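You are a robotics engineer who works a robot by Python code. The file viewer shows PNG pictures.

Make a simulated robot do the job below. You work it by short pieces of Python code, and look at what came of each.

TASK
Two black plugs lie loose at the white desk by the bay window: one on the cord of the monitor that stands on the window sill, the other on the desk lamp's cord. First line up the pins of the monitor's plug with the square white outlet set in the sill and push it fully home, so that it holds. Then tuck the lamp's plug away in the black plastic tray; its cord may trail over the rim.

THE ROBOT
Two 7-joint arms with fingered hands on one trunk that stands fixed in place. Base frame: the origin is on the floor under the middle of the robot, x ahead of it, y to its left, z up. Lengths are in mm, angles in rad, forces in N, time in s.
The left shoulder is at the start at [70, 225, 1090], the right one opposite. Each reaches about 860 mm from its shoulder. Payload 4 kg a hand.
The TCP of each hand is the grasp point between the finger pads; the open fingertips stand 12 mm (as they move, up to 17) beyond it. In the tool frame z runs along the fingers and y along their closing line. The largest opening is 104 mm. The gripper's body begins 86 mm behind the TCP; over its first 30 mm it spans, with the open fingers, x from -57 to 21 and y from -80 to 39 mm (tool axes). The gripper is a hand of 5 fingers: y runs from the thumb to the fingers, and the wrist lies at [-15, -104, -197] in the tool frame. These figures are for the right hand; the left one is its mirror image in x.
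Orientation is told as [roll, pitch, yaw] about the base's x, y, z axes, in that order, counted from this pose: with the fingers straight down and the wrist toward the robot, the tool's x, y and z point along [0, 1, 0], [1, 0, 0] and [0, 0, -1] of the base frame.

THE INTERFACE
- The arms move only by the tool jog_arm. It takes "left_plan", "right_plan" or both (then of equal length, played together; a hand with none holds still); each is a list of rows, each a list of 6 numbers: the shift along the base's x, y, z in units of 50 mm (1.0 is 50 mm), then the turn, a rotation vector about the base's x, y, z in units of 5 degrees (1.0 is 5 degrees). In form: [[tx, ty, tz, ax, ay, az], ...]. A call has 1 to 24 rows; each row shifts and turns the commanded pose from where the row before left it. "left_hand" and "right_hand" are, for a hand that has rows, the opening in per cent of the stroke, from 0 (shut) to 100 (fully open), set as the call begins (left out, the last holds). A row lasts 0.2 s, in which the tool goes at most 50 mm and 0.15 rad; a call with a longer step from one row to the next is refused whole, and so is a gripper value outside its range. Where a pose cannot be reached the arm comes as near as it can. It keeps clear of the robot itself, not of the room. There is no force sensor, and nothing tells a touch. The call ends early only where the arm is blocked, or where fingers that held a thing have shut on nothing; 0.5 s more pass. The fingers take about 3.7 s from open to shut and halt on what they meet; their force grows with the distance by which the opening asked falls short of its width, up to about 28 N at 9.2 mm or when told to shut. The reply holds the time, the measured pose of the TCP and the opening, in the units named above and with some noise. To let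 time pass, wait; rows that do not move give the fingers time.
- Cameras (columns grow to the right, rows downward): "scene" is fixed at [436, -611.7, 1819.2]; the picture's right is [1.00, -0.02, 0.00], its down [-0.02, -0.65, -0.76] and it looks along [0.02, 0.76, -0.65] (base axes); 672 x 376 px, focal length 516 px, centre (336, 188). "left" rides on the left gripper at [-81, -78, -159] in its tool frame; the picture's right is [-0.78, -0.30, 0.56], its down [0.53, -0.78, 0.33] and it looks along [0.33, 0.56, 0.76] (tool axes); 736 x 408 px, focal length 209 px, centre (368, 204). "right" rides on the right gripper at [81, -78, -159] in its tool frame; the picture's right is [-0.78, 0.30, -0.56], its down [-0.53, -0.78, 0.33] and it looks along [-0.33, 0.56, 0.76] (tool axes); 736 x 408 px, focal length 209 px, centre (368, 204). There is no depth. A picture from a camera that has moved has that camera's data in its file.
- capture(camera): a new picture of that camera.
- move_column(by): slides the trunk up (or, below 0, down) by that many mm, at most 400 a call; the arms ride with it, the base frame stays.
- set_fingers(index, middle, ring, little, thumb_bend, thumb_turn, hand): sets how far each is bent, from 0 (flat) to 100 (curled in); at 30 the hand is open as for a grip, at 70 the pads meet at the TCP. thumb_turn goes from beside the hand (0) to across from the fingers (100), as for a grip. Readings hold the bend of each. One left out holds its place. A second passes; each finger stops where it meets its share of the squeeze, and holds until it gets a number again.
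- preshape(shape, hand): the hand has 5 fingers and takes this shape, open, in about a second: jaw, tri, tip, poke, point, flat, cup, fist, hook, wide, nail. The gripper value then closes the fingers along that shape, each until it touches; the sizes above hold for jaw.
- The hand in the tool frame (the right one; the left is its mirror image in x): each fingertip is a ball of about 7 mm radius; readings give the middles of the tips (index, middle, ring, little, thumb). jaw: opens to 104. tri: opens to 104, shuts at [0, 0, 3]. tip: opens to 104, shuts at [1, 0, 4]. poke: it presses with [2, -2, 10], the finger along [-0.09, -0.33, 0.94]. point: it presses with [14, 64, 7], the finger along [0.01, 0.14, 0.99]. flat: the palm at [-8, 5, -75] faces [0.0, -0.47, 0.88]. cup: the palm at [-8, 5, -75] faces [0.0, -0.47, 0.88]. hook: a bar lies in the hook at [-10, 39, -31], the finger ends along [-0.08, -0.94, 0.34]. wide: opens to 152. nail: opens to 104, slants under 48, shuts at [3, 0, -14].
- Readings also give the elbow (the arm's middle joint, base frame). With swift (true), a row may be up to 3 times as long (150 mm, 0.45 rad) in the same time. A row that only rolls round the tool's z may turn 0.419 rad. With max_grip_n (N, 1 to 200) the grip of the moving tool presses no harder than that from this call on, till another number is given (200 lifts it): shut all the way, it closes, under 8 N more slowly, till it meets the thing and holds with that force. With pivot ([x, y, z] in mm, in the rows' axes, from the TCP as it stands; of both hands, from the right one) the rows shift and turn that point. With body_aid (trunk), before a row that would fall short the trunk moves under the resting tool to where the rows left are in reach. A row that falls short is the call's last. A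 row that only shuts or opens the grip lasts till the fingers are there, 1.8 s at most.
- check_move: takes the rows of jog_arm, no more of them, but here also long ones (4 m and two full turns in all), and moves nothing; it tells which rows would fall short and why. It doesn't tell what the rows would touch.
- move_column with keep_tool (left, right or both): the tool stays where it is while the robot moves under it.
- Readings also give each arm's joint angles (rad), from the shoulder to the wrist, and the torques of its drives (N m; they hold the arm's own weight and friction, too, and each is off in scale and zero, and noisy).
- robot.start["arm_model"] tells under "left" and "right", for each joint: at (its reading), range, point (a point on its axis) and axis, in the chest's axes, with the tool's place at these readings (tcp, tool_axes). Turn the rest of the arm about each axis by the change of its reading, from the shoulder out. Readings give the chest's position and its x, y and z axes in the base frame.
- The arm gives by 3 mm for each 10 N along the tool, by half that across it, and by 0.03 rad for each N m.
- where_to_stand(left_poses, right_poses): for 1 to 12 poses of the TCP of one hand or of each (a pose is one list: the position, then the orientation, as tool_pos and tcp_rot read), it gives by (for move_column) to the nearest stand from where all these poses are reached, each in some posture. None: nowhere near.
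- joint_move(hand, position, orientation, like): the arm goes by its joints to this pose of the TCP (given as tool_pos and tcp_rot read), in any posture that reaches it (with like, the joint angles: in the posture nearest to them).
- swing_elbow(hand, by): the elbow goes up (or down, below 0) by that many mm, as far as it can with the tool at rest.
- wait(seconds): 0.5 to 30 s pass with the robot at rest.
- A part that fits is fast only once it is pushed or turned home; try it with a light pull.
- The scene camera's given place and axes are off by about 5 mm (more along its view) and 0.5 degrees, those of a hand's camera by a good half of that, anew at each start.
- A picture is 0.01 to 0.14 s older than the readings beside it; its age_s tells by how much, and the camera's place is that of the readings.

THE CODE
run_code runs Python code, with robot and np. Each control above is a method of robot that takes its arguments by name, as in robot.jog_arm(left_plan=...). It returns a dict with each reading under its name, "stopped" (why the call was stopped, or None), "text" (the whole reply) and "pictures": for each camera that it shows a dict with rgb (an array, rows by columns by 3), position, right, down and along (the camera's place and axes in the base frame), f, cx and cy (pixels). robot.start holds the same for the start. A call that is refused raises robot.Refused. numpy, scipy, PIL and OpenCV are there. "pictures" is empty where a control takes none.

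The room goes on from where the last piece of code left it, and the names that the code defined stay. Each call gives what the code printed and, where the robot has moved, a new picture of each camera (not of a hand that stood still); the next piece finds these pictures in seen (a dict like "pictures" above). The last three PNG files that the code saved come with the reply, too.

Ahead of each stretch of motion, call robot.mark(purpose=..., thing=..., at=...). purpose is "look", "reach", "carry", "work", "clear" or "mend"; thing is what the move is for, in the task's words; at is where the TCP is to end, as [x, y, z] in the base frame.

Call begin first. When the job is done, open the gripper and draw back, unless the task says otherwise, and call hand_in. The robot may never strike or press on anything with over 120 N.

Request:
begin()

```text
The code runs in /workdir/runs/start0.
clock: 0.0
left_tool_pos: [413.2, 462.2, 1135.7]
left_tcp_rot: [-0.001, 0.0, 0.0]
left_finger_gap: 103.7
left_shape: jaw
left_bend: [30.0, 30.0, 30.0, 30.0, 30.0, 97.0]
left_fingertips: [[-6.0, 57.6, 2.5], [11.3, 59.1, 3.9], [28.1, 60.3, 0.0], [42.6, 57.6, -19.3], [-0.2, -58.7, 2.4]]
left_joint angles: [0.145, 1.674, 0.583, 1.824, 1.679, -1.625, 0.309]
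left_joint torques: [7.49, 18.03, 7.22, -1.59, -0.15, 0.64, -0.1]
left_elbow: [78.0, 553.1, 1136.5]
right_tool_pos: [630.1, 12.7, 1086.7]
right_tcp_rot: [0.0, -0.001, 0.001]
right_finger_gap: 103.7
right_shape: jaw
right_bend: [30.0, 30.0, 30.0, 30.0, 30.0, 97.0]
right_fingertips: [[6.2, 58.1, 3.0], [-10.9, 59.1, 4.1], [-27.7, 58.8, 0.1], [-43.6, 57.5, -19.4], [-0.1, -59.3, 2.7]]
right_joint angles: [1.852, 0.168, -1.374, 1.243, -1.951, 1.576, -2.103]
right_joint torques: [18.98, 1.41, 6.22, -1.19, -0.8, -0.26, -0.02]
right_elbow: [384.8, -259.5, 1184.3]
trunk travel left (down, up): [-585.0, 355.0]
chest position: [-0.7, -0.8, 1089.6]
chest axes: [[1.0, 0.0004, -0.0002], [-0.0004, 1.0, -0.0002], [0.0002, 0.0002, 1.0]]
at 0 s; pictures: scene, right, left
```

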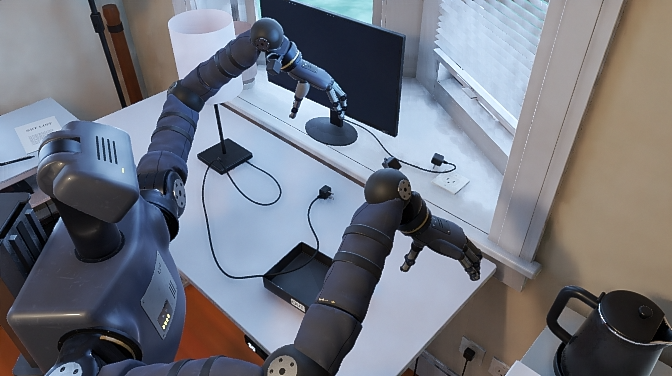

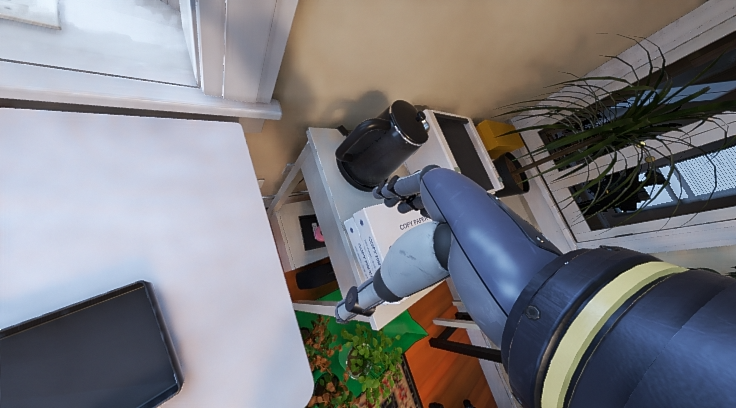

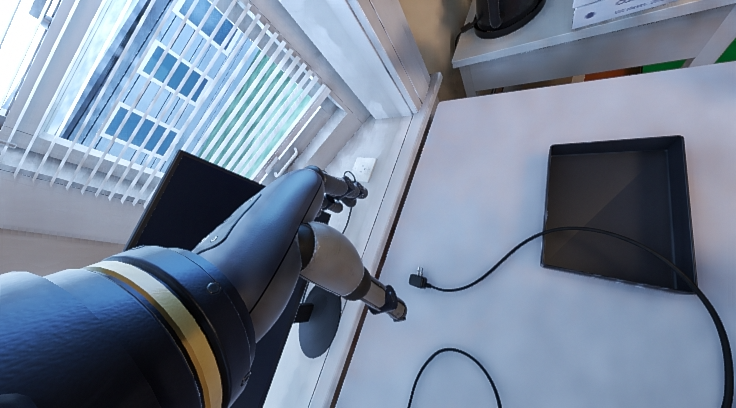

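```python
import numpy as np, cv2
from PIL import Image
S=robot.start
print(S.keys())
for k,p in S['pictures'].items():
    print(k,{a:(b if a!='rgb' else b.shape) for a,b in p.items()})
print(S['arm_model'])
def crop(p,x0,y0,x1,y1,s,name):
    im=p['rgb'] if isinstance(p,dict) else p
    c=im[y0:y1,x0:x1]
    c=cv2.resize(np.asarray(c,dtype=np.uint8),None,fx=s,fy=s,interpolation=cv2.INTER_CUBIC)
    Image.fromarray(c).save(name)
P0=S['pictures']
crop(P0['scene'],0,0,672,376,2,'a.png')
crop(P0['scene'],300,110,500,230,6,'b.png')
crop(P0['left'],290,120,470,320,5,'c.png')
```

```text
dict_keys(['stopped', 'text', 'clock', 'left_tool_pos', 'left_tcp_rot', 'left_finger_gap', 'left_shape', 'left_bend', 'left_fingertips', 'left_joint angles', 'left_joint torques', 'left_elbow', 'right_tool_pos', 'right_tcp_rot', 'right_finger_gap', 'right_shape', 'right_bend', 'right_fingertips', 'right_joint angles', 'right_joint torques', 'right_elbow', 'trunk travel left (down, up)', 'chest position', 'chest axes', 'pictures', 'arm_model'])
scene {'position': array([ 436. , -611.7, 1819.2]), 'right': array([ 0.9997, -0.0238,  0.    ]), 'down': array([-0.0155, -0.6485, -0.7611]), 'along': array([ 0.0181,  0.7608, -0.6487]), 'f': 516.5, 'cx': 336.0, 'cy': 188.0, 'age_s': 0.06, 'rgb': (376, 672, 3)}
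right {'position': array([ 553.1,   94.2, 1246.4]), 'right': array([ 0.2984, -0.7753,  0.5566]), 'down': array([-0.7761, -0.5366, -0.3313]), 'along': array([ 0.5555, -0.333 , -0.7618]), 'f': 208.7, 'cx': 368.0, 'cy': 204.0, 'age_s': 0.02, 'rgb': (408, 736, 3)}
left {'position': array([ 334.7,  380.6, 1295.3]), 'right': array([-0.2967, -0.7772, -0.5549]), 'down': array([-0.777 ,  0.5343, -0.3328]), 'along': array([ 0.5551,  0.3324, -0.7625]), 'f': 208.7, 'cx': 368.0, 'cy': 204.0, 'age_s': 0.022, 'rgb': (408, 736, 3)}
{'left': {'at': [0.14521, 1.67412, 0.58224, 1.82387, 1.67883, -1.62455, 0.30892], 'range': [[-1.15192, 2.96706], [-0.40143, 2.56563], [-2.56563, 2.56563], [0.03491, 2.51327], [-2.86234, 2.86234], [-2.00713, 2.00713], [-3.00197, 3.00197]], 'point': [[69.8, 154.8, 0.1], [69.8, 224.8, 0.1], [68.3, 323.2, 10.2], [79.8, 551.9, 47.1], [155.4, 540.7, 113.4], [308.7, 476.6, 243.2], [341.8, 476.6, 199.3]], 'axis': [[0.0, -1.0, -0.0002], [0.9895, 0.0, 0.1449], [0.0149, -0.9947, -0.1022], [0.6644, 0.0863, -0.7424], [-0.7271, 0.3041, -0.6155], [-0.2433, -0.9525, -0.1833], [-0.602, 0.0001, 0.7985]], 'slides': [False, False, False, False, False, False, False], 'tcp': [413.2, 461.6, 46.0], 'tool_axes': [[0.0005, 1.0, 0.0003], [1.0, -0.0005, 0.0002], [0.0002, 0.0003, -1.0]]}, 'right': {'at': [1.85249, 0.16738, -1.37357, 1.24285, -1.95215, 1.57551, -2.10365], 'range': [[-1.15192, 2.96706], [-0.40143, 2.56563], [-2.56563, 2.56563], [0.03491, 2.51327], [-2.86234, 2.86234], [-2.00713, 2.00713], [-3.00197, 3.00197]], 'point': [[69.8, -155.2, 0.0], [69.8, -225.2, 0.0], [163.6, -241.7, 27.2], [384.4, -260.9, 95.2], [441.6, -184.8, 129.6], [526.3, -3.1, 194.9], [559.4, -3.1, 151.0]], 'axis': [[0.0, -1.0, -0.0002], [0.2781, 0.0002, -0.9605], [0.9471, -0.1666, 0.2742], [-0.3041, -0.1935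, 0.9328], [0.402, 0.8617, 0.3098], [-0.6885, 0.5075, -0.5182], [0.6017, 0.0009, -0.7987]], 'slides': [False, False, False, False, False, False, False], 'tcp': [630.7, 12.0, -2.3], 'tool_axes': [[-0.001, 1.0, 0.0003], [1.0, 0.001, -0.0001], [-0.0001, 0.0003, -1.0]]}}
at 0 s; pictures: a.png, b.png, c.png
```

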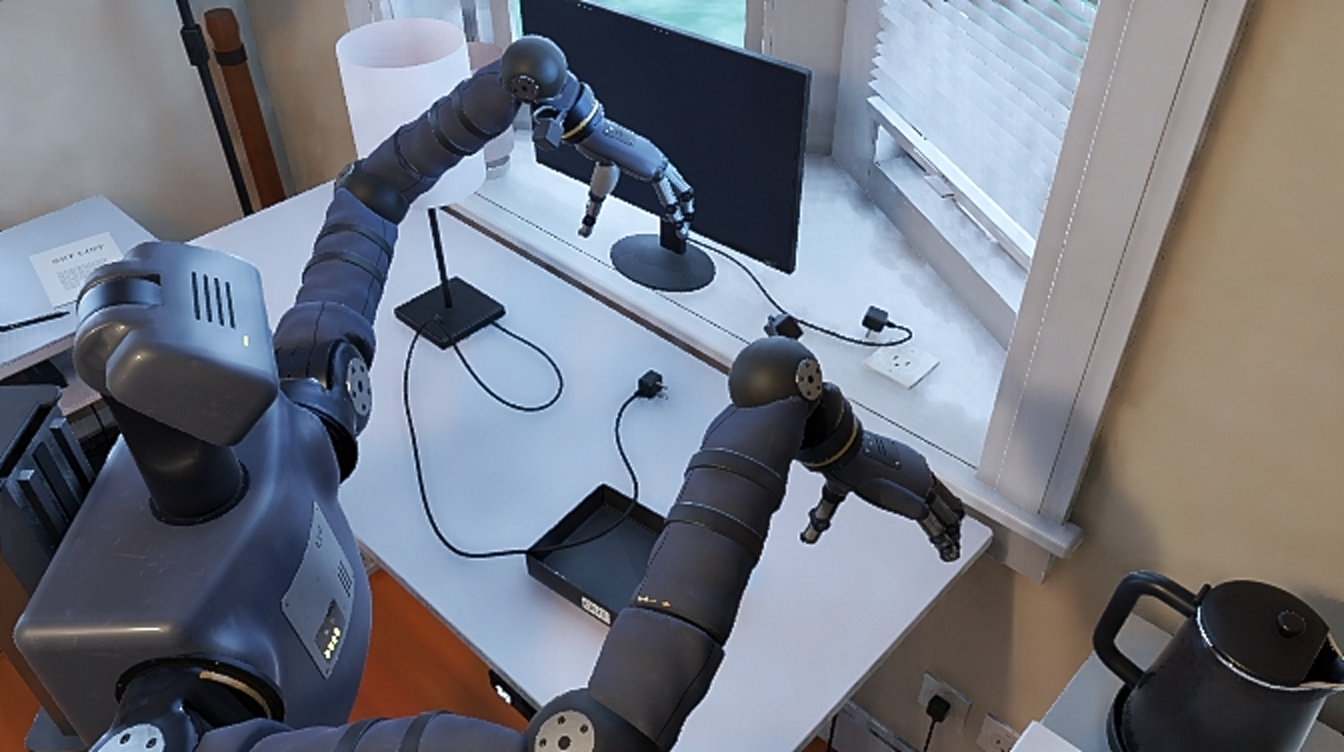

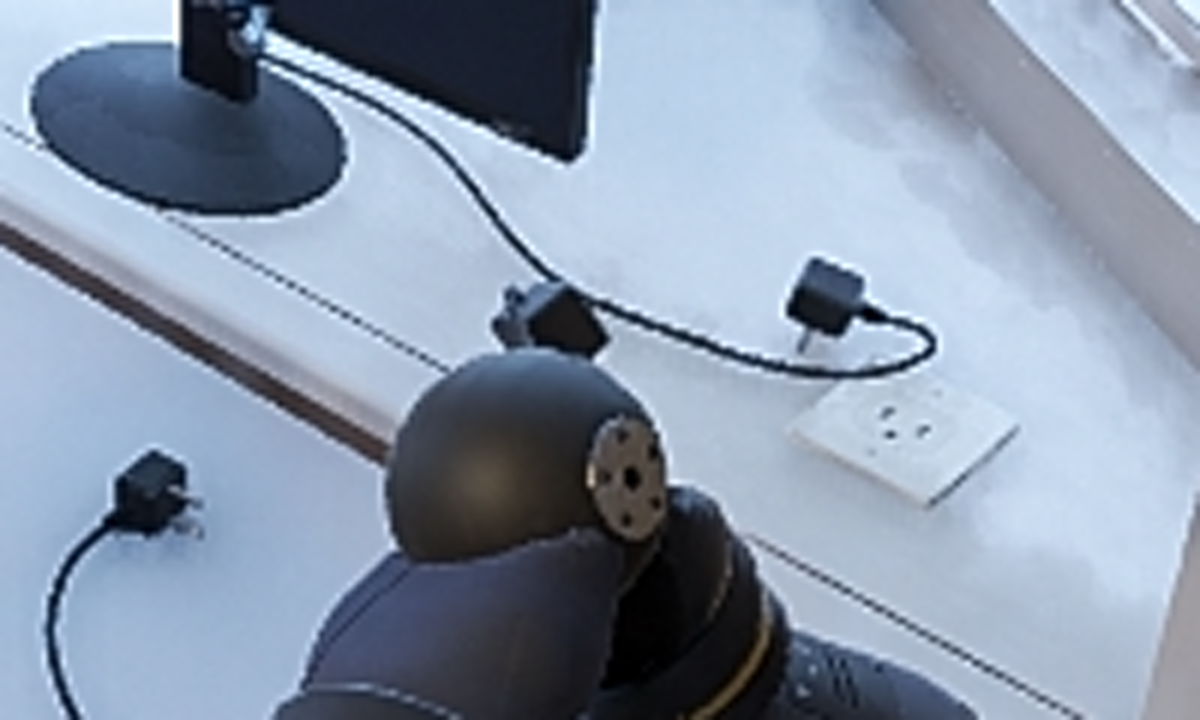

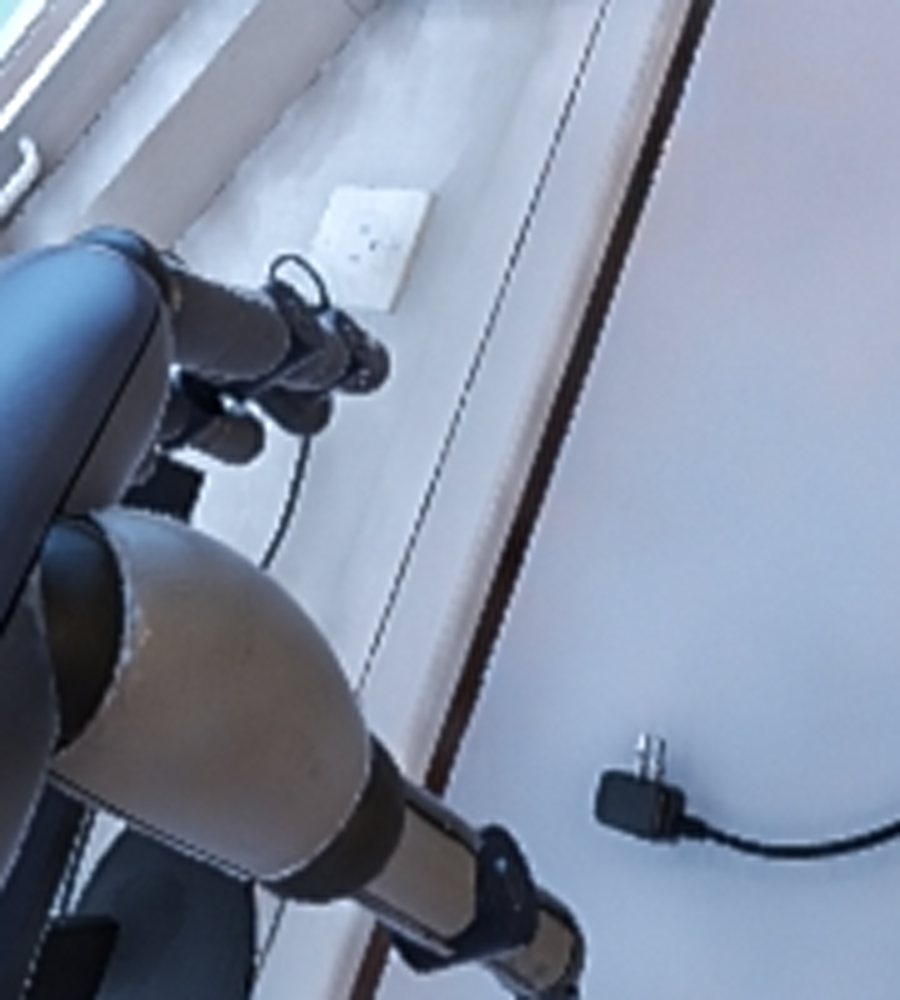

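```python
def ray(p,u,v):
    d=p['along']+p['right']*(u-p['cx'])/p['f']+p['down']*(v-p['cy'])/p['f']
    return np.array(p['position'],float),d/np.linalg.norm(d)
def onz(p,u,v,z):
    o,d=ray(p,u,v); return o+d*(z-o[2])/d[2]
def proj(p,X):
    X=np.asarray(X,float)-p['position']
    z=X@p['along']
    return np.stack([p['cx']+p['f']*(X@p['right'])/z,p['cy']+p['f']*(X@p['down'])/z],-1)
def tri(obs):
    A=np.zeros((3,3));b=np.zeros(3)
    for p,u,v in obs:
        o,d=ray(p,u,v);M=np.eye(3)-np.outer(d,d);A+=M;b+=M@o
    X=np.linalg.solve(A,b)
    return X,[np.round(proj(p,X)-[u,v],1) for p,u,v in obs]
def cap(cam,n=1):
    ps=[]
    for i in range(n):
        r=robot.capture(camera=cam)
        ps.append(r['pictures'][cam])
    p=dict(ps[-1]); p['rgb']=np.mean([q['rgb'].astype(float) for q in ps],0).round().astype(np.uint8)
    for k in ['position','right','down','along']:
        p[k]=np.mean([q[k] for q in ps],0)
    return p
sc0=cap('scene',8); l0=cap('left',8); r0=cap('right',8)
np.set_printoptions(precision=2,suppress=True)
print('outlet',tri([(sc0,300+902/6,110+424/6),(l0,290+367/5,120+243/5)]))
print('lamp plug',tri([(sc0,300+150/6,110+492/6),(l0,290+640/5,120+805/5)]))
print('tray corner',tri([(sc0,302,242),(l0,541,265)]))
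print('tray corner',tri([(sc0,263.5,276),(l0,697,292)]))
print('desk corner',tri([(sc0,496,266),(l0,439,101),(r0,240,122)]))
crop(sc0,420,140,480,200,16,'a.png')
crop(l0,335,145,395,205,16,'b.png')
crop(r0,0,0,100,60,10,'c.png')
```

```text
outlet (array([798.93, 555.29, 838.96]), [array([-1.3,  1.8]), array([-1.8, -0.9])])
lamp plug (array([428.93, 541.52, 820.06]), [array([-0.7,  0.3]), array([-0.7, -0.8])])
tray corner (array([366.34, 326.63, 834.81]), [array([-1.2,  0.2]), array([-1.6, -1.6])])
tray corner (array([276.16, 210.16, 840.85]), [array([-1.2, -0. ]), array([-3. , -2.3])])
desk corner (array([865.65, 257.92, 800.34]), [array([-1.3,  1.5]), array([-0.8, -0.6]), array([-0.2, -1.1])])
at 0 s; pictures: a.png, b.png, c.png
```

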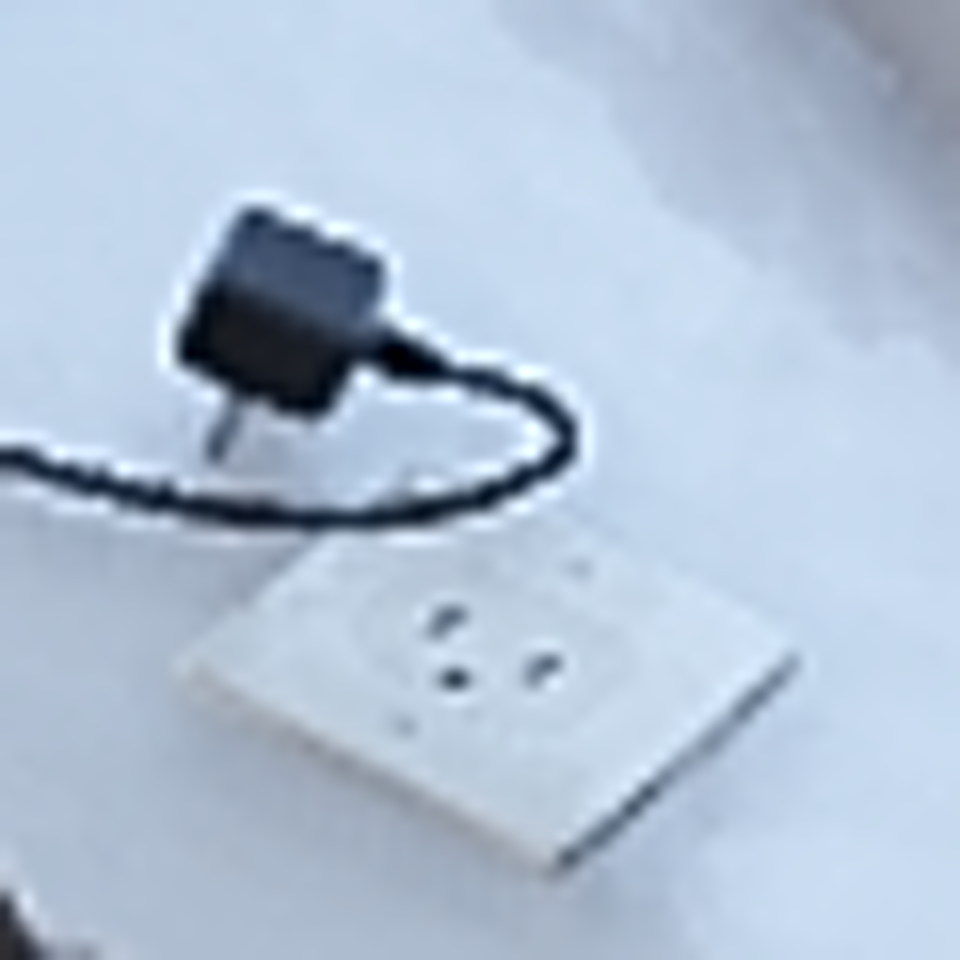

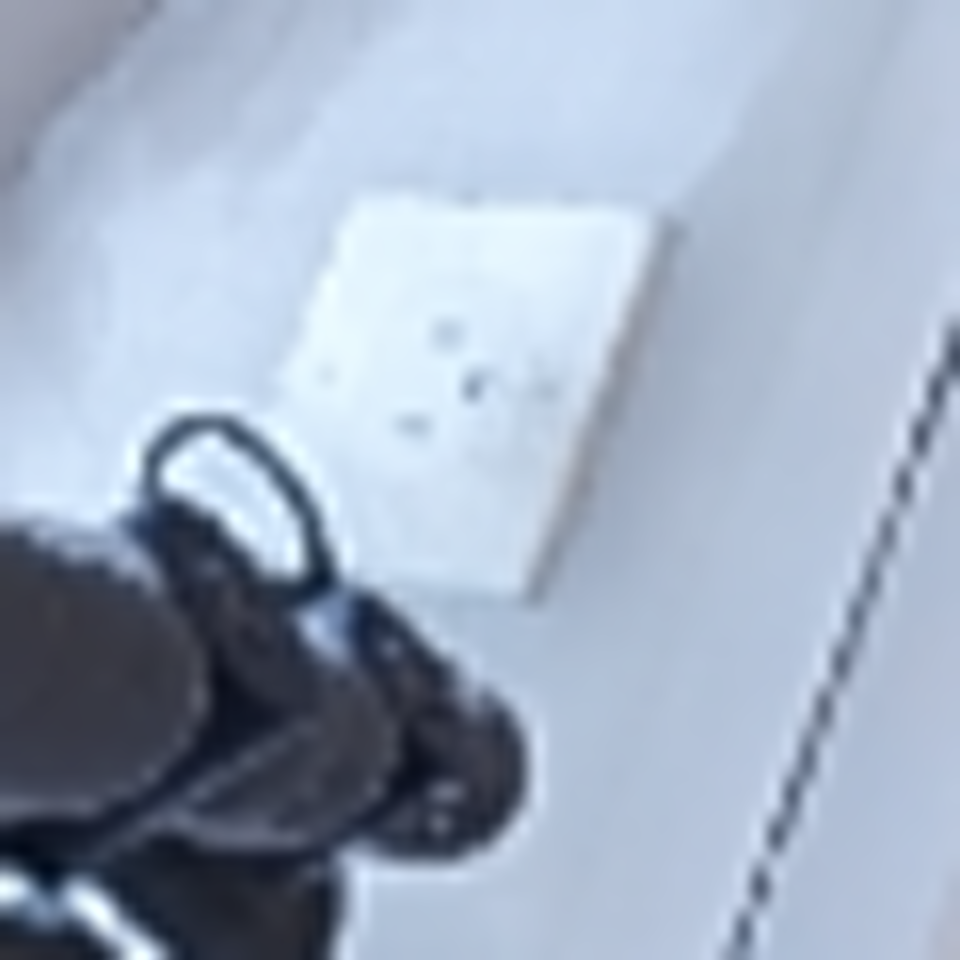

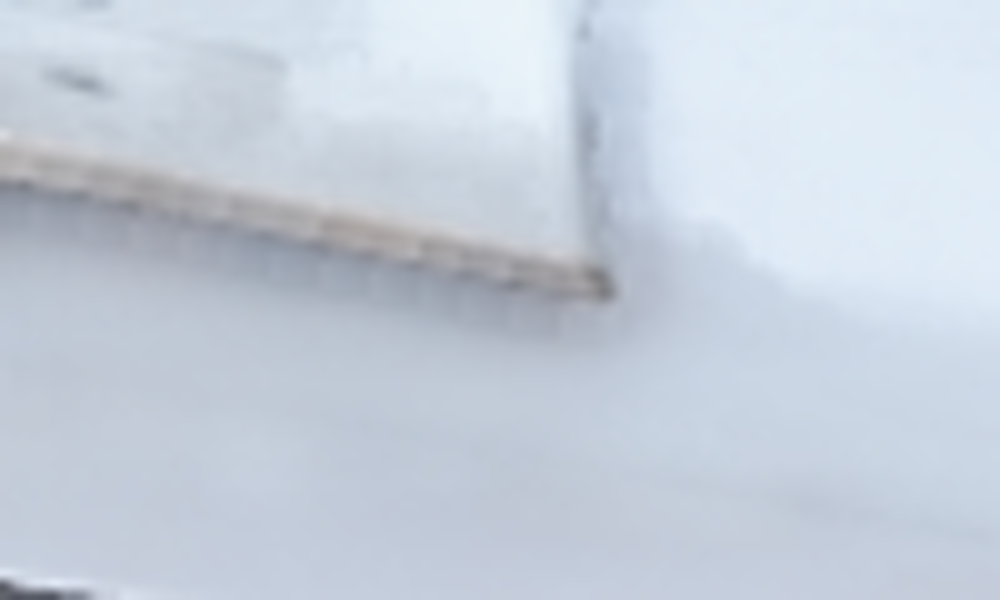

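```python
def topview(p,z,x0,x1,y0,y1,s,name,grid=50):
    W=int((x1-x0)*s);H=int((y1-y0)*s)
    xs=x0+(np.arange(W)+.5)/s; ys=y1-(np.arange(H)+.5)/s
    X,Y=np.meshgrid(xs,ys); PP=np.stack([X,Y,np.full_like(X,z)],-1)
    uv=proj(p,PP)-0.5
    im=cv2.remap(np.asarray(p['rgb'],np.uint8),uv[...,0].astype(np.float32),uv[...,1].astype(np.float32),cv2.INTER_CUBIC)
    im[((PP-p['position'])@p['along'])<0]=0
    if grid:
        for x in np.arange(np.ceil(x0/grid)*grid,x1,grid):
            for y in np.arange(np.ceil(y0/grid)*grid,y1,grid):
                cv2.drawMarker(im,(int((x-x0)*s),int((y1-y)*s)),(255,0,0),cv2.MARKER_CROSS,5,1)
            cv2.putText(im,str(int(x)),(int((x-x0)*s)-12,H-4),0,0.4,(255,0,0),1)
        for y in np.arange(np.ceil(y0/grid)*grid,y1,grid):
            cv2.putText(im,str(int(y)),(2,int((y1-y)*s)+4),0,0.4,(255,0,0),1)
    if name: Image.fromarray(im).save(name)
    return im
topview(sc0,833,100,1100,100,1100,1,'a.png')
topview(sc0,838,700,900,480,700,4.5,'b.png',20)
print('monitor top right',tri([(sc0,405.5,35),(l0,179,150)]))
print('monitor bottom right',tri([(sc0,396,137),(l0,330.5,214.5)]))
crop(sc0,300,170,350,220,18,'c.png')
```

```text
monitor top right (array([ 648.  ,  658.7 , 1246.94]), [array([0.5, 2.2]), array([-5.3, -0.2])])
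monitor bottom right (array([642.46, 650.27, 934.03]), [array([-0.8,  1.3]), array([-1.6, -0.7])])
at 0 s; pictures: a.png, b.png, c.png
```

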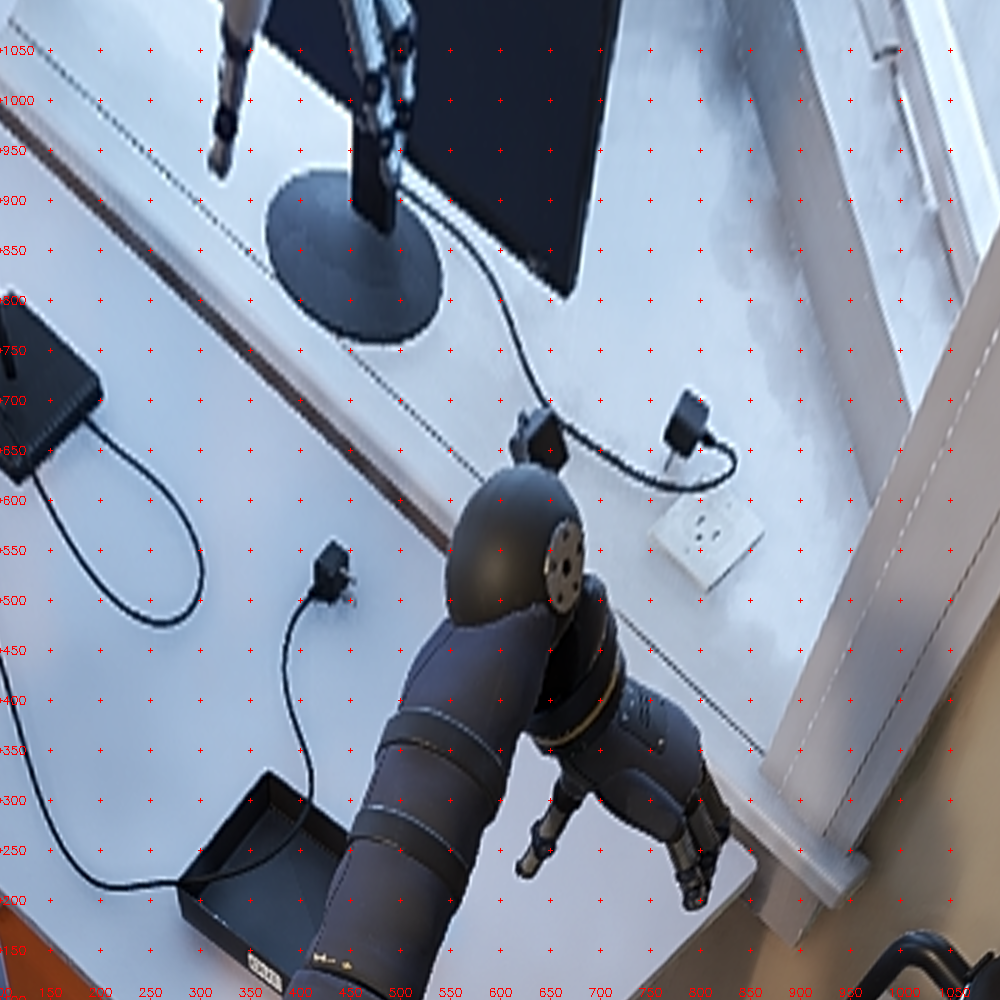

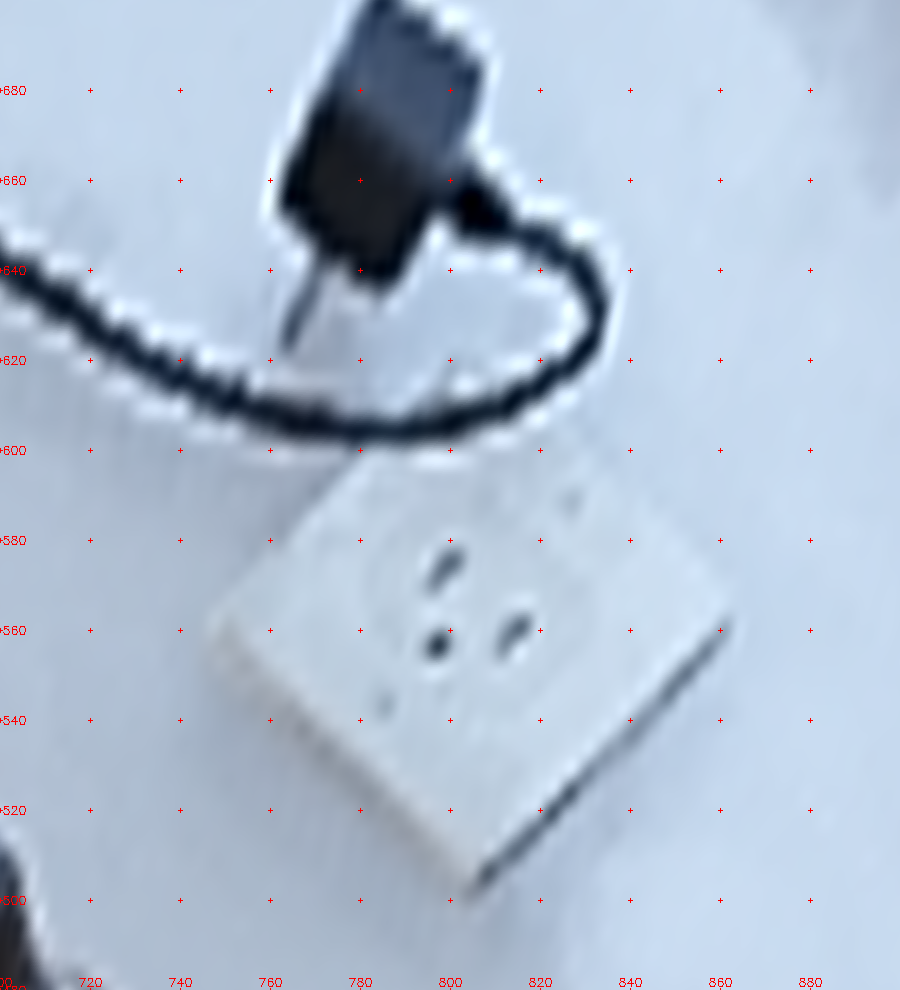

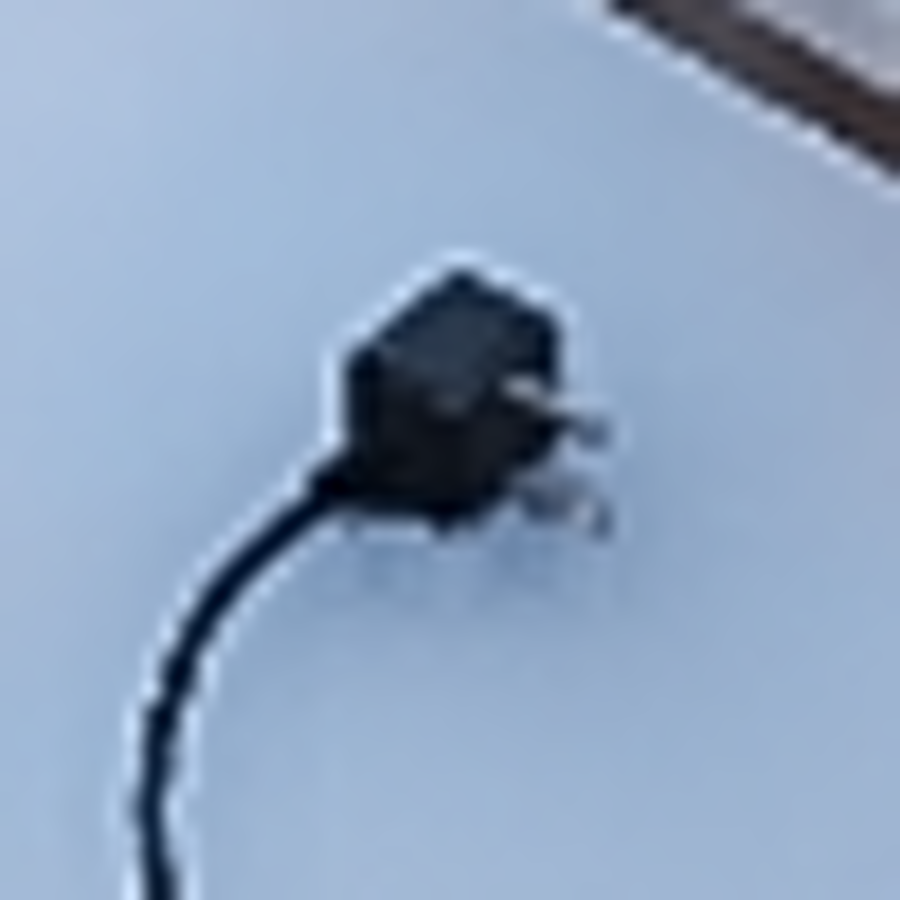

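```python
from scipy.spatial.transform import Rotation as Rot
from scipy.optimize import least_squares
R0=np.array([[0,1,0],[1,0,0],[0,0,-1.]]).T
def RofE(e): return Rot.from_euler('xyz',e).as_matrix()@R0
def EofR(R): return Rot.from_matrix(R@R0.T).as_euler('xyz')
AM=S['arm_model']
def fk(side,q,chest=(0,0,1090)):
    m=AM[side]; T=np.eye(4); pts=[]
    for i in range(7):
        p=np.array(m['point'][i]);a=np.array(m['axis'][i]);a=a/np.linalg.norm(a)
        pts.append(T[:3,:3]@p+T[:3,3]+chest)
        R=Rot.from_rotvec(a*(q[i]-m['at'][i])).as_matrix()
        A=np.eye(4);A[:3,:3]=R;A[:3,3]=p-R@p;T=T@A
    return T[:3,:3]@m['tcp']+T[:3,3]+chest,T[:3,:3]@np.array(m['tool_axes']).T,np.array(pts)
q=np.array(AM['left']['at'])
for e in [0.035,0.1,0.2,0.3,0.4,0.5]:
    qq=q.copy();qq[3]=e;p,R,pts=fk('left',qq);print(e,np.linalg.norm(pts[5]-pts[1]),R.T@(pts[5]-p))
print('desk near edge',onz(sc0,185,278,800),onz(sc0,262,349,800))
print('lamp base',[onz(sc0,*uv,815) for uv in [(197,156),(222,170),(252,154),(228,138)]])
def rows_to(p0,Ra,p1,Rb,n):
    d=(np.array(p1)-p0)/50/n; rv=np.degrees(Rot.from_matrix(Rb@Ra.T).as_rotvec())/5/n
    return [list(d)+list(rv)]*n
pL=np.array(S['left_tool_pos']);RL=RofE(S['left_tcp_rot'])
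for P,e in [((740,585,940),(0,-30,40)),((772,632,865),(0,-30,40)),((772,632,865),(0,-40,53)),((772,632,865),(0,-50,53)),((800,556,855),(0,-30,47)),((800,556,855),(0,-40,47))]:
    r=robot.check_move(left_plan=rows_to(pL,RL,P,RofE(np.radians(e)),10))
    print(P,e,r['text'])
```

```text
0.035 640.6404441378086 [  15.01 -104.47 -197.22]
0.1 641.2383473808999 [  15.01 -104.47 -197.22]
0.2 640.8370394821083 [  15.01 -104.47 -197.22]
0.3 638.835525609656 [  15.01 -104.47 -197.22]
0.4 635.2388231721279 [  15.01 -104.47 -197.22]
0.5 630.0559488754097 [  15.01 -104.47 -197.22]
desk near edge [ 74.84 242.4  800.  ] [286.49  34.9  800.  ]
lamp base [array([ 18.7 , 736.12, 815.  ]), array([109.95, 661.2 , 815.  ]), array([195.33, 742.71, 815.  ]), array([105.17, 835.26, 815.  ])]
(740, 585, 940) (0, -30, 40) every row is in reach
left fingertips at the last pose, as now bent (base frame): [[784.0, 613.0, 966.0], [774.0, 627.0, 966.0], [762.0, 640.0, 970.0], [743.0, 643.0, 985.0], [702.0, 553.0, 909.0]]
(772, 632, 865) (0, -30, 40) left hand would fall short: row 9, 10 (row 9: joint 1 at its end (1 is at the shoulder); short by 9.0 mm and 0.017 rad; another posture of the arm reaches the last pose; with body_aid the robot looks for a place from which the rows are in reach)
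left fingertips at the last pose, as now bent (base frame): [[816.0, 660.0, 891.0], [806.0, 674.0, 891.0], [794.0, 687.0, 895.0], [775.0, 690.0, 910.0], [734.0, 600.0, 834.0]]
(772, 632, 865) (0, -40, 53) left hand would fall short: row 9, 10 (row 9: joint 1, 2 at its end (1 is at the shoulder); short by 19.0 mm and 0.035 rad; another posture of the arm reaches the last pose; with body_aid the robot looks for a place from which the rows are in reach)
left fingertips at the last pose, as now bent (base frame): [[805.0, 665.0, 900.0], [792.0, 677.0, 900.0], [778.0, 685.0, 903.0], [757.0, 683.0, 916.0], [746.0, 597.0, 825.0]]
(772, 632, 865) (0, -50, 53) left hand would fall short: row 9, 10 (row 9: joint 1, 2 at its end (1 is at the shoulder); short by 27.0 mm and 0.07 rad; another posture of the arm reaches the last pose; with body_aid the robot looks for a place from which the rows are in reach)
left fingertips at the last pose, as now bent (base frame): [[801.0, 660.0, 907.0], [788.0, 671.0, 907.0], [773.0, 679.0, 911.0], [751.0, 675.0, 921.0], [750.0, 603.0, 818.0]]
(800, 556, 855) (0, -30, 47) left hand would fall short: row 9, 10 (row 9: joint 1, 2 at its end (1 is at the shoulder); short by 23.0 mm and 0.035 rad; another posture of the arm reaches the last pose; with body_aid the robot looks for a place from which the rows are in reach)
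left fingertips at the last pose, as now bent (base frame): [[840.0, 589.0, 881.0], [829.0, 602.0, 881.0], [815.0, 613.0, 885.0], [796.0, 614.0, 900.0], [766.0, 519.0, 824.0]]
(800, 556, 855) (0, -40, 47) left hand would fall short: row 9, 10 (row 9: joint 1, 2 at its end (1 is at the shoulder); short by 25.0 mm and 0.052 rad; another posture of the arm reaches the last pose; with body_aid the robot looks for a place from which the rows are in reach)
left fingertips at the last pose, as now bent (base frame): [[836.0, 586.0, 890.0], [825.0, 598.0, 890.0], [811.0, 609.0, 893.0], [790.0, 608.0, 906.0], [770.0, 524.0, 815.0]]
at 0 s; pictures: scene
```

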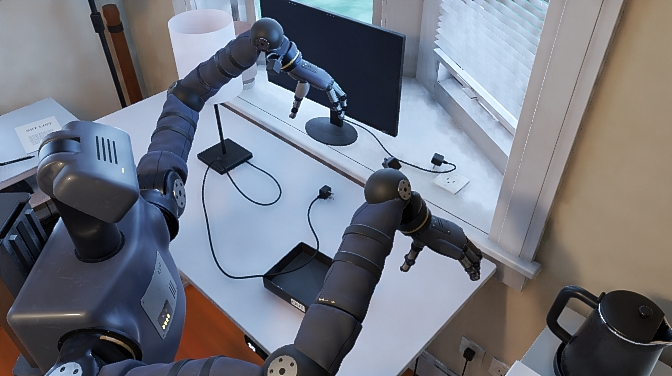

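```python
crop(l0,398,258,446,298,20,'a.png')
def ik(side,P,R,q0,chest=(0,0,1090),w=0.5):
    rg=np.array(AM[side]['range'])
    def f(q):
        p,Rq,_=fk(side,q,chest)
        return np.r_[p-P,300*Rot.from_matrix(Rq@R.T).as_rotvec(),w*(q-q0)]
    s=least_squares(f,np.clip(q0,rg[:,0]+1e-3,rg[:,1]-1e-3),bounds=(rg[:,0],rg[:,1]))
    return s.x,np.linalg.norm(s.fun[:6])
print('monitor bottom left',onz(sc0,268,81,934))
monA=np.array([645,655.]);monB=onz(sc0,268,81,934)[:2]
def dmon(X):
    X=np.atleast_2d(X);d=monB-monA;t=np.clip((X[:,:2]-monA)@d/(d@d),0,1)
    h=np.linalg.norm(X[:,:2]-monA-t[:,None]*d,axis=1);v=np.maximum(0,np.maximum(934-X[:,2],X[:,2]-1247))
    return np.hypot(h,v)
HP=np.array([[-6,58,3],[11,59,4],[28,60,0],[43,57,-19],[0,-59,2],[-24,39,-86],[58,39,-86],[58,74,-30],[-24,74,-30],[58,-80,-116],[-21,-80,-116],[58,-30,-160],[-100,-78,-159]])
def clear(q,chest=(0,0,1090)):
    p,R,pts=fk('left',q,chest)
    H=p+HP@R.T
    arm=np.r_[np.linspace(pts[3],pts[5],8),np.linspace(pts[5],pts[6],2)]
    return p,np.degrees(EofR(R)),pts[3],round(dmon(H).min()),round(dmon(arm).min()-50),round(H[:,2].min())
qL=np.array(S['left_joint angles'])
for q0 in ([1.2,0.8,-0.9,0.7,1.0,-0.8,0.0],[1.1,0.6,-0.3,0.7,0.5,-0.8,0.0],[1.5,0.8,-1.4,0.7,1.8,-0.8,0.0]):
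    q1,err=ik('left',np.array([730,570,950]),RofE(np.radians([0,-30,40])),np.array(q0))
    print(q1,err)
    for t in np.linspace(0,1,9): print('  ',clear(qL+(q1-qL)*t))
```

```text
monitor bottom left [ 237.15 1007.67  934.  ]
[ 1.09  0.88 -0.76  1.16  0.23 -1.01  0.95] 0.0028130574552027903
   (array([ 413.09,  461.53, 1136.1 ]), array([ 0.01, -0.01, -0.04]), array([  79.81,  551.9 , 1137.07]), 206, 286, 1132)
   (array([ 446.85,  515.33, 1109.93]), array([-4.99, -3.78, 12.37]), array([  85.03,  554.77, 1103.98]), 141, 234, 1104)
   (array([ 479.69,  561.3 , 1074.59]), array([-8.88, -5.71, 23.26]), array([  97.68,  553.78, 1072.76]), 88, 189, 1067)
   (array([ 513.68,  595.37, 1034.39]), array([-11.05,  -6.87,  32.15]), array([ 117.14,  548.89, 1045.08]), 45, 153, 1025)
   (array([550.41, 615.65, 995.05]), array([-11.42,  -8.39,  38.78]), array([ 142.4 ,  540.16, 1022.41]), 11, 124, 985)
   (array([590.74, 622.11, 962.49]), array([-10.27, -11.13,  43.  ]), array([ 172.17,  527.7 , 1005.98]), 1, 104, 949)
   (array([634.76, 615.86, 941.88]), array([ -7.95, -15.59,  44.71]), array([204.9 , 511.72, 996.66]), 14, 92, 924)
   (array([681.72, 598.2 , 937.03]), array([ -4.62, -21.93,  43.8 ]), array([238.91, 492.48, 994.95]), 7, 91, 913)
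   (array([730., 570., 950.]), array([  0., -30.,  40.]), array([ 272.46,  470.33, 1000.93]), 62, 115, 919)
[ 0.91  0.62 -0.17  1.16 -0.04 -1.04  0.6 ] 0.0018609381190474207
   (array([ 413.09,  461.53, 1136.1 ]), array([ 0.01, -0.01, -0.04]), array([  79.81,  551.9 , 1137.07]), 206, 286, 1132)
   (array([ 447.38,  522.29, 1119.67]), array([-4.23, -6.87, 11.29]), array([  86.92,  554.94, 1094.5 ]), 137, 234, 1111)
   (array([ 479.06,  576.24, 1091.89]), array([ -8.2 , -11.14,  21.86]), array([ 102.07,  551.85, 1054.  ]), 79, 189, 1079)
   (array([ 511.22,  617.66, 1055.76]), array([-10.97, -13.6 ,  30.92]), array([ 124.54,  542.66, 1017.48]), 32, 151, 1040)
   (array([ 546.46,  642.82, 1016.64]), array([-12.  , -15.27,  37.86]), array([153.19, 527.53, 986.63]), 4, 120, 999)
   (array([586.27, 650.13, 980.91]), array([-11.25, -17.16,  42.36]), array([186.5 , 506.72, 962.8 ]), 13, 98, 962)
   (array([630.94, 639.74, 954.79]), array([ -8.9 , -20.  ,  44.28]), array([222.69, 480.64, 947.  ]), 4, 85, 933)
   (array([679.56, 612.66, 943.35]), array([ -5.16, -24.23,  43.53]), array([259.8 , 449.75, 939.77]), 0, 84, 917)
   (array([730., 570., 950.]), array([  0., -30.,  40.]), array([295.8 , 414.67, 941.16]), 62, 115, 919)
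[ 1.41  0.99 -1.37  1.16  0.42 -0.94  1.21] 0.004391937958060002
   (array([ 413.09,  461.53, 1136.1 ]), array([ 0.01, -0.01, -0.04]), array([  79.81,  551.9 , 1137.07]), 206, 286, 1132)
   (array([ 447.53,  510.2 , 1101.11]), array([-6.2 , -1.8 , 13.21]), array([  84.11,  554.64, 1107.6 ]), 144, 232, 1097)
   (array([ 482.49,  549.07, 1057.58]), array([-10.55,  -1.99,  24.44]), array([  96.86,  554.16, 1080.47]), 94, 188, 1054)
   (array([ 519.28,  575.18, 1011.32]), array([-12.6 ,  -2.02,  33.33]), array([ 117.11,  550.42, 1057.9 ]), 55, 153, 1007)
   (array([558.47, 588.59, 969.15]), array([-12.58,  -3.22,  39.81]), array([ 143.33,  543.49, 1041.8 ]), 25, 127, 964)
   (array([599.96, 591.69, 937.54]), array([-11.04,  -6.48,  43.82]), array([ 173.59,  533.57, 1033.61]), 0, 110, 929)
   (array([643.21, 587.84, 921.73]), array([ -8.47, -12.16,  45.3 ]), array([ 205.7 ,  520.96, 1034.19]), 4, 100, 907)
   (array([687.15, 580.02, 925.31]), array([ -4.98, -20.17,  44.14]), array([ 237.34,  506.04, 1043.82]), 22, 101, 903)
   (array([730., 570., 950.]), array([  0., -30.,  40.]), array([ 266.28,  489.24, 1062.2 ]), 62, 115, 919)
at 0 s; pictures: a.png
```

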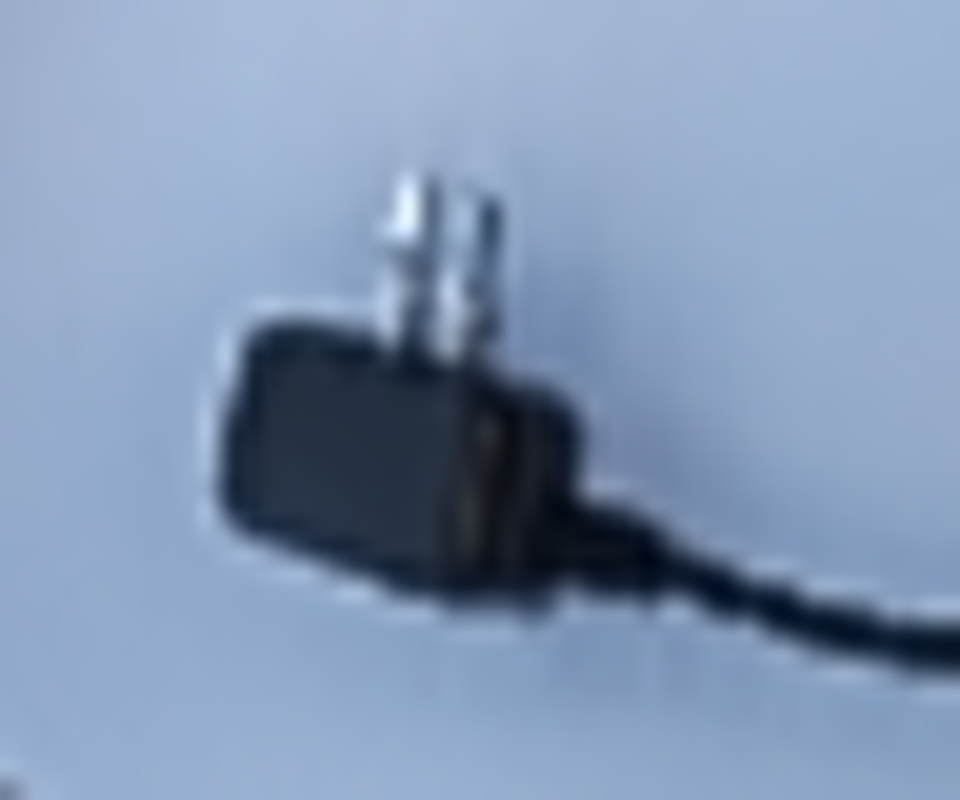

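```python
def RD(*e): return RofE(np.radians(e))
def path(p0,Ra,wps):
    rows=[]
    for P,R,n in wps:
        rows+=rows_to(p0,Ra,P,R,n);p0=np.array(P,float);Ra=R
    return rows
for via,e in [((480,430,1020),(0,-10,10)),((500,430,960),(0,-20,20)),((450,440,980),(0,-25,10)),((560,420,1000),(0,-25,30)),((520,450,990),(0,-30,15))]:
    r=robot.check_move(left_plan=path(pL,RL,[(via,RD(*e),6),((730,570,950),RD(0,-30,40),8),((772,632,865),RD(0,-40,53),4)]))
    print(via,e,r['text'].split('\n')[0])
for P,e in [((772,632,865),(0,-20,30)),((772,632,865),(0,-15,30)),((772,632,865),(0,-10,30)),((800,556,850),(0,-10,25)),((800,556,850),(0,-15,25)),((800,556,850),(0,-20,25))]:
    r=robot.where_to_stand(left_poses=[list(P)+list(np.radians(e))]);print(P,e,r['text'])
```

```text
(480, 430, 1020) (0, -10, 10) every row is in reach
(500, 430, 960) (0, -20, 20) every row is in reach
(450, 440, 980) (0, -25, 10) every row is in reach
(560, 420, 1000) (0, -25, 30) left hand would fall short: row 16, 17, 18 (row 16: joint 1, 2 at its end (1 is at the shoulder); short by 17.0 mm and 0.035 rad; another posture of the arm reaches the last pose; with body_aid the robot looks for a place from which the rows are in reach)
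(520, 450, 990) (0, -30, 15) every row is in reach
(772, 632, 865) (0, -20, 30) by: None
(772, 632, 865) (0, -15, 30) by: None
(772, 632, 865) (0, -10, 30) by: None
(800, 556, 850) (0, -10, 25) by: None
(800, 556, 850) (0, -15, 25) by: None
(800, 556, 850) (0, -20, 25) by: None
at 0 s; pictures: scene
```

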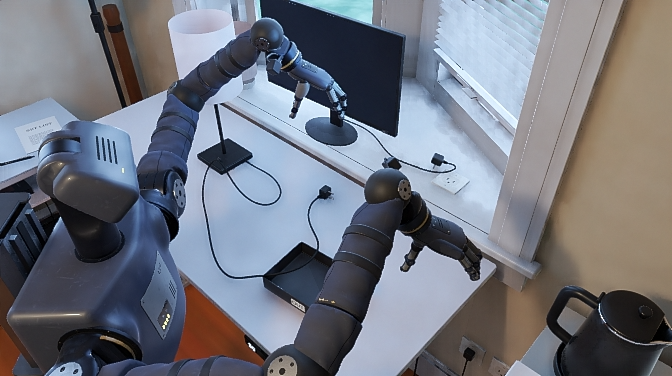

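```python
rr=robot.capture(camera='left'); pc=rr['pictures']['left']
print(rr.keys())
Rt=RofE(rr['left_tcp_rot']);pt=np.array(rr['left_tool_pos'])
CAM={k:Rt.T@pc[k] for k in ['right','down','along']};CAM['position']=Rt.T@(pc['position']-pt)
print(CAM)
def camat(P,R):
    c={k:R@CAM[k] for k in ['right','down','along']};c['position']=np.array(P)+R@CAM['position'];c.update(f=208.7,cx=368.,cy=204.);return c
for P,e in [((700,540,950),(0,-30,40)),((720,560,920),(0,-30,40)),((740,590,910),(0,-35,40)),((740,590,910),(0,-40,53)),((730,570,930),(0,-40,50)),((730,570,930),(0,-35,40))]:
    c=camat(P,RD(*e));H=np.array(P)+HP@RD(*e).T
    print(P,e,c['position'],proj(c,[772,632,862]),proj(c,[800,556,839]),np.linalg.norm(c['position']-[772,632,862]),dmon(H).min(),H[:,2].min())
```

```text
dict_keys(['stopped', 'text', 'taken', 'pictures'])
Traceback (most recent call last):
  File "code7", line 4, in <module>
    Rt=RofE(rr['left_tcp_rot']);pt=np.array(rr['left_tool_pos'])
            ~~^^^^^^^^^^^^^^^^
KeyError: 'left_tcp_rot'
at 0 s; pictures: none, as the robot has not moved
```

```python
print(rr['text'],rr['taken'])
Rt=RofE(S['left_tcp_rot']);pt=np.array(S['left_tool_pos']);pc=P0['left']
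CAM={k:Rt.T@pc[k] for k in ['right','down','along']};CAM['position']=Rt.T@(pc['position']-pt)
np.set_printoptions(precision=3,suppress=True)
print(CAM)
for i in range(4):
    pc=robot.capture(camera='left')['pictures']['left'];print(pc['position'],pc['along'])
def camat(P,R):
    c={k:R@CAM[k] for k in ['right','down','along']};c['position']=np.array(P)+R@CAM['position'];c.update(f=208.7,cx=368.,cy=204.);return c
np.set_printoptions(precision=2,suppress=True)
for P,e in [((700,540,950),(0,-30,40)),((720,560,920),(0,-30,40)),((740,590,910),(0,-35,40)),((740,590,910),(0,-40,53)),((730,570,930),(0,-40,50)),((730,570,930),(0,-35,40))]:
    c=camat(P,RD(*e));H=np.array(P)+HP@RD(*e).T
    print(P,e,c['position'],proj(c,[772,632,862]),proj(c,[800,556,839]),np.linalg.norm(c['position']-[772,632,862]),dmon(H).min(),H[:,2].min())
```

```text
taken 
{'right': array([-0.777, -0.297,  0.556]), 'down': array([ 0.535, -0.777,  0.332]), 'along': array([0.333, 0.555, 0.762]), 'position': array([ -81.76 ,  -78.5  , -159.518])}
[ 334.7  380.6 1295.3] [ 0.555  0.332 -0.762]
[ 334.7  380.6 1295.3] [ 0.555  0.332 -0.762]
[ 334.7  380.6 1295.3] [ 0.555  0.332 -0.762]
[ 334.7  380.6 1295.3] [ 0.555  0.332 -0.762]
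(700, 540, 950) (0, -30, 40) [ 639.38  382.4  1048.9 ] [393.63 235.53] [449.33 231.79] 338.8489737212499 67.69570922979541 918.7679491924312
(720, 560, 920) (0, -30, 40) [ 659.38  402.4  1018.9 ] [384.42 234.26] [446.64 229.79] 300.02659824670263 64.27807464295353 888.7679491924312
(740, 590, 910) (0, -35, 40) [673.2  427.22 995.64] [389.74 247.39] [463.78 244.35] 263.7327966779842 54.58236599585304 874.5206861667103
(740, 590, 910) (0, -40, 53) [707.4  410.88 981.74] [399.96 246.82] [475.49 257.03] 259.623644582597 60.44342586741353 870.5434421422563
(730, 570, 930) (0, -40, 50) [ 688.07  392.83 1001.74] [403.57 250.95] [471.65 257.93] 289.43475568151075 67.36620911336807 890.5434421422563
(730, 570, 930) (0, -35, 40) [ 663.2   407.22 1015.64] [392.89 250.53] [459.11 248.39] 293.2025709347012 62.13545371362698 894.5206861667103
at 0 s; pictures: none, as the robot has not moved
```

```python
def sim(p0,Ra,rows):
    p=np.array(p0,float);R=Ra.copy();out=[]
    for r in rows:
        p=p+np.array(r[:3])*50;R=Rot.from_rotvec(np.radians(np.array(r[3:])*5)).as_matrix()@R
        H=p+HP@R.T;out.append((round(dmon(H).min()),round(H[:,2].min())))
    return out
wps=[((480,432,1025),RD(0,-12,10),5),((590,455,970),RD(0,-22,24),4),((660,495,945),RD(0,-27,33),3),((722,552,925),RD(0,-30,38),4)]
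rows=path(pL,RL,wps)
print(sim(pL,RL,rows))
t=robot.check_move(left_plan=rows+rows_to(np.array(wps[-1][0]),wps[-1][1],(772,632,865),RD(0,-40,53),4))['text'];print(t)
if t.startswith('every') and min(a for a,b in sim(pL,RL,rows))>55:
    robot.mark(purpose='reach',thing="monitor's plug",at=[722,552,925])
    r=robot.jog_arm(left_plan=rows,left_hand=70);print(r['text'])
    cmdP=np.array(wps[-1][0],float);cmdR=wps[-1][1]
    l1=cap('left',6);r1=r
    crop(l1,350,180,500,280,8,'a.png')
```

```text
[(201, 1109), (198, 1084), (195, 1060), (192, 1035), (190, 1011), (171, 995), (154, 978), (139, 962), (126, 946), (110, 936), (97, 926), (87, 916), (80, 911), (77, 905), (78, 899), (72, 894)]
every row is in reach
left fingertips at the last pose, as now bent (base frame): [[805.0, 665.0, 900.0], [792.0, 676.0, 900.0], [778.0, 685.0, 904.0], [757.0, 683.0, 917.0], [746.0, 597.0, 826.0]]
clock: 3.9
left_tool_pos: [723.4, 551.4, 924.4]
left_tcp_rot: [-0.003, -0.523, 0.664]
left_finger_gap: 74.5
left_shape: jaw
left_bend: [42.0, 42.0, 42.0, 43.0, 41.0, 99.0]
left_fingertips: [[-5.9, 42.7, 4.0], [10.4, 44.1, 3.6], [26.2, 43.8, 0.2], [42.5, 45.1, -13.8], [-0.3, -44.0, 3.2]]
left_joint angles: [-1.114, 2.306, 0.565, 1.246, 0.63, -0.705, 1.84]
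left_joint torques: [20.65, 6.61, 6.37, -4.2, -0.54, -0.38, -0.04]
left_elbow: [283.4, 460.7, 1175.8]
right_tool_pos: [629.8, 12.6, 1086.9]
right_tcp_rot: [0.0, -0.001, 0.001]
right_finger_gap: 103.7
right_shape: jaw
right_bend: [30.0, 30.0, 30.0, 30.0, 30.0, 97.0]
right_fingertips: [[6.2, 58.1, 3.0], [-10.9, 59.1, 4.1], [-27.7, 58.8, 0.1], [-43.6, 57.5, -19.4], [-0.1, -59.3, 2.7]]
right_joint angles: [1.854, 0.166, -1.374, 1.243, -1.951, 1.576, -2.105]
right_joint torques: [18.81, 1.02, 6.13, -1.14, -0.78, -0.27, -0.02]
right_elbow: [384.8, -259.5, 1184.3]
left joints allow a turn about the tool's z of: [1.396, -0.524]
trunk travel left (down, up): [-585.0, 355.0]
chest position: [-0.9, -0.9, 1089.3]
chest axes: [[1.0, 0.0, 0.0001], [0.0, 1.0, -0.0001], [-0.0001, 0.0001, 1.0]]
at 4 s; pictures: scene, left, a.png
```

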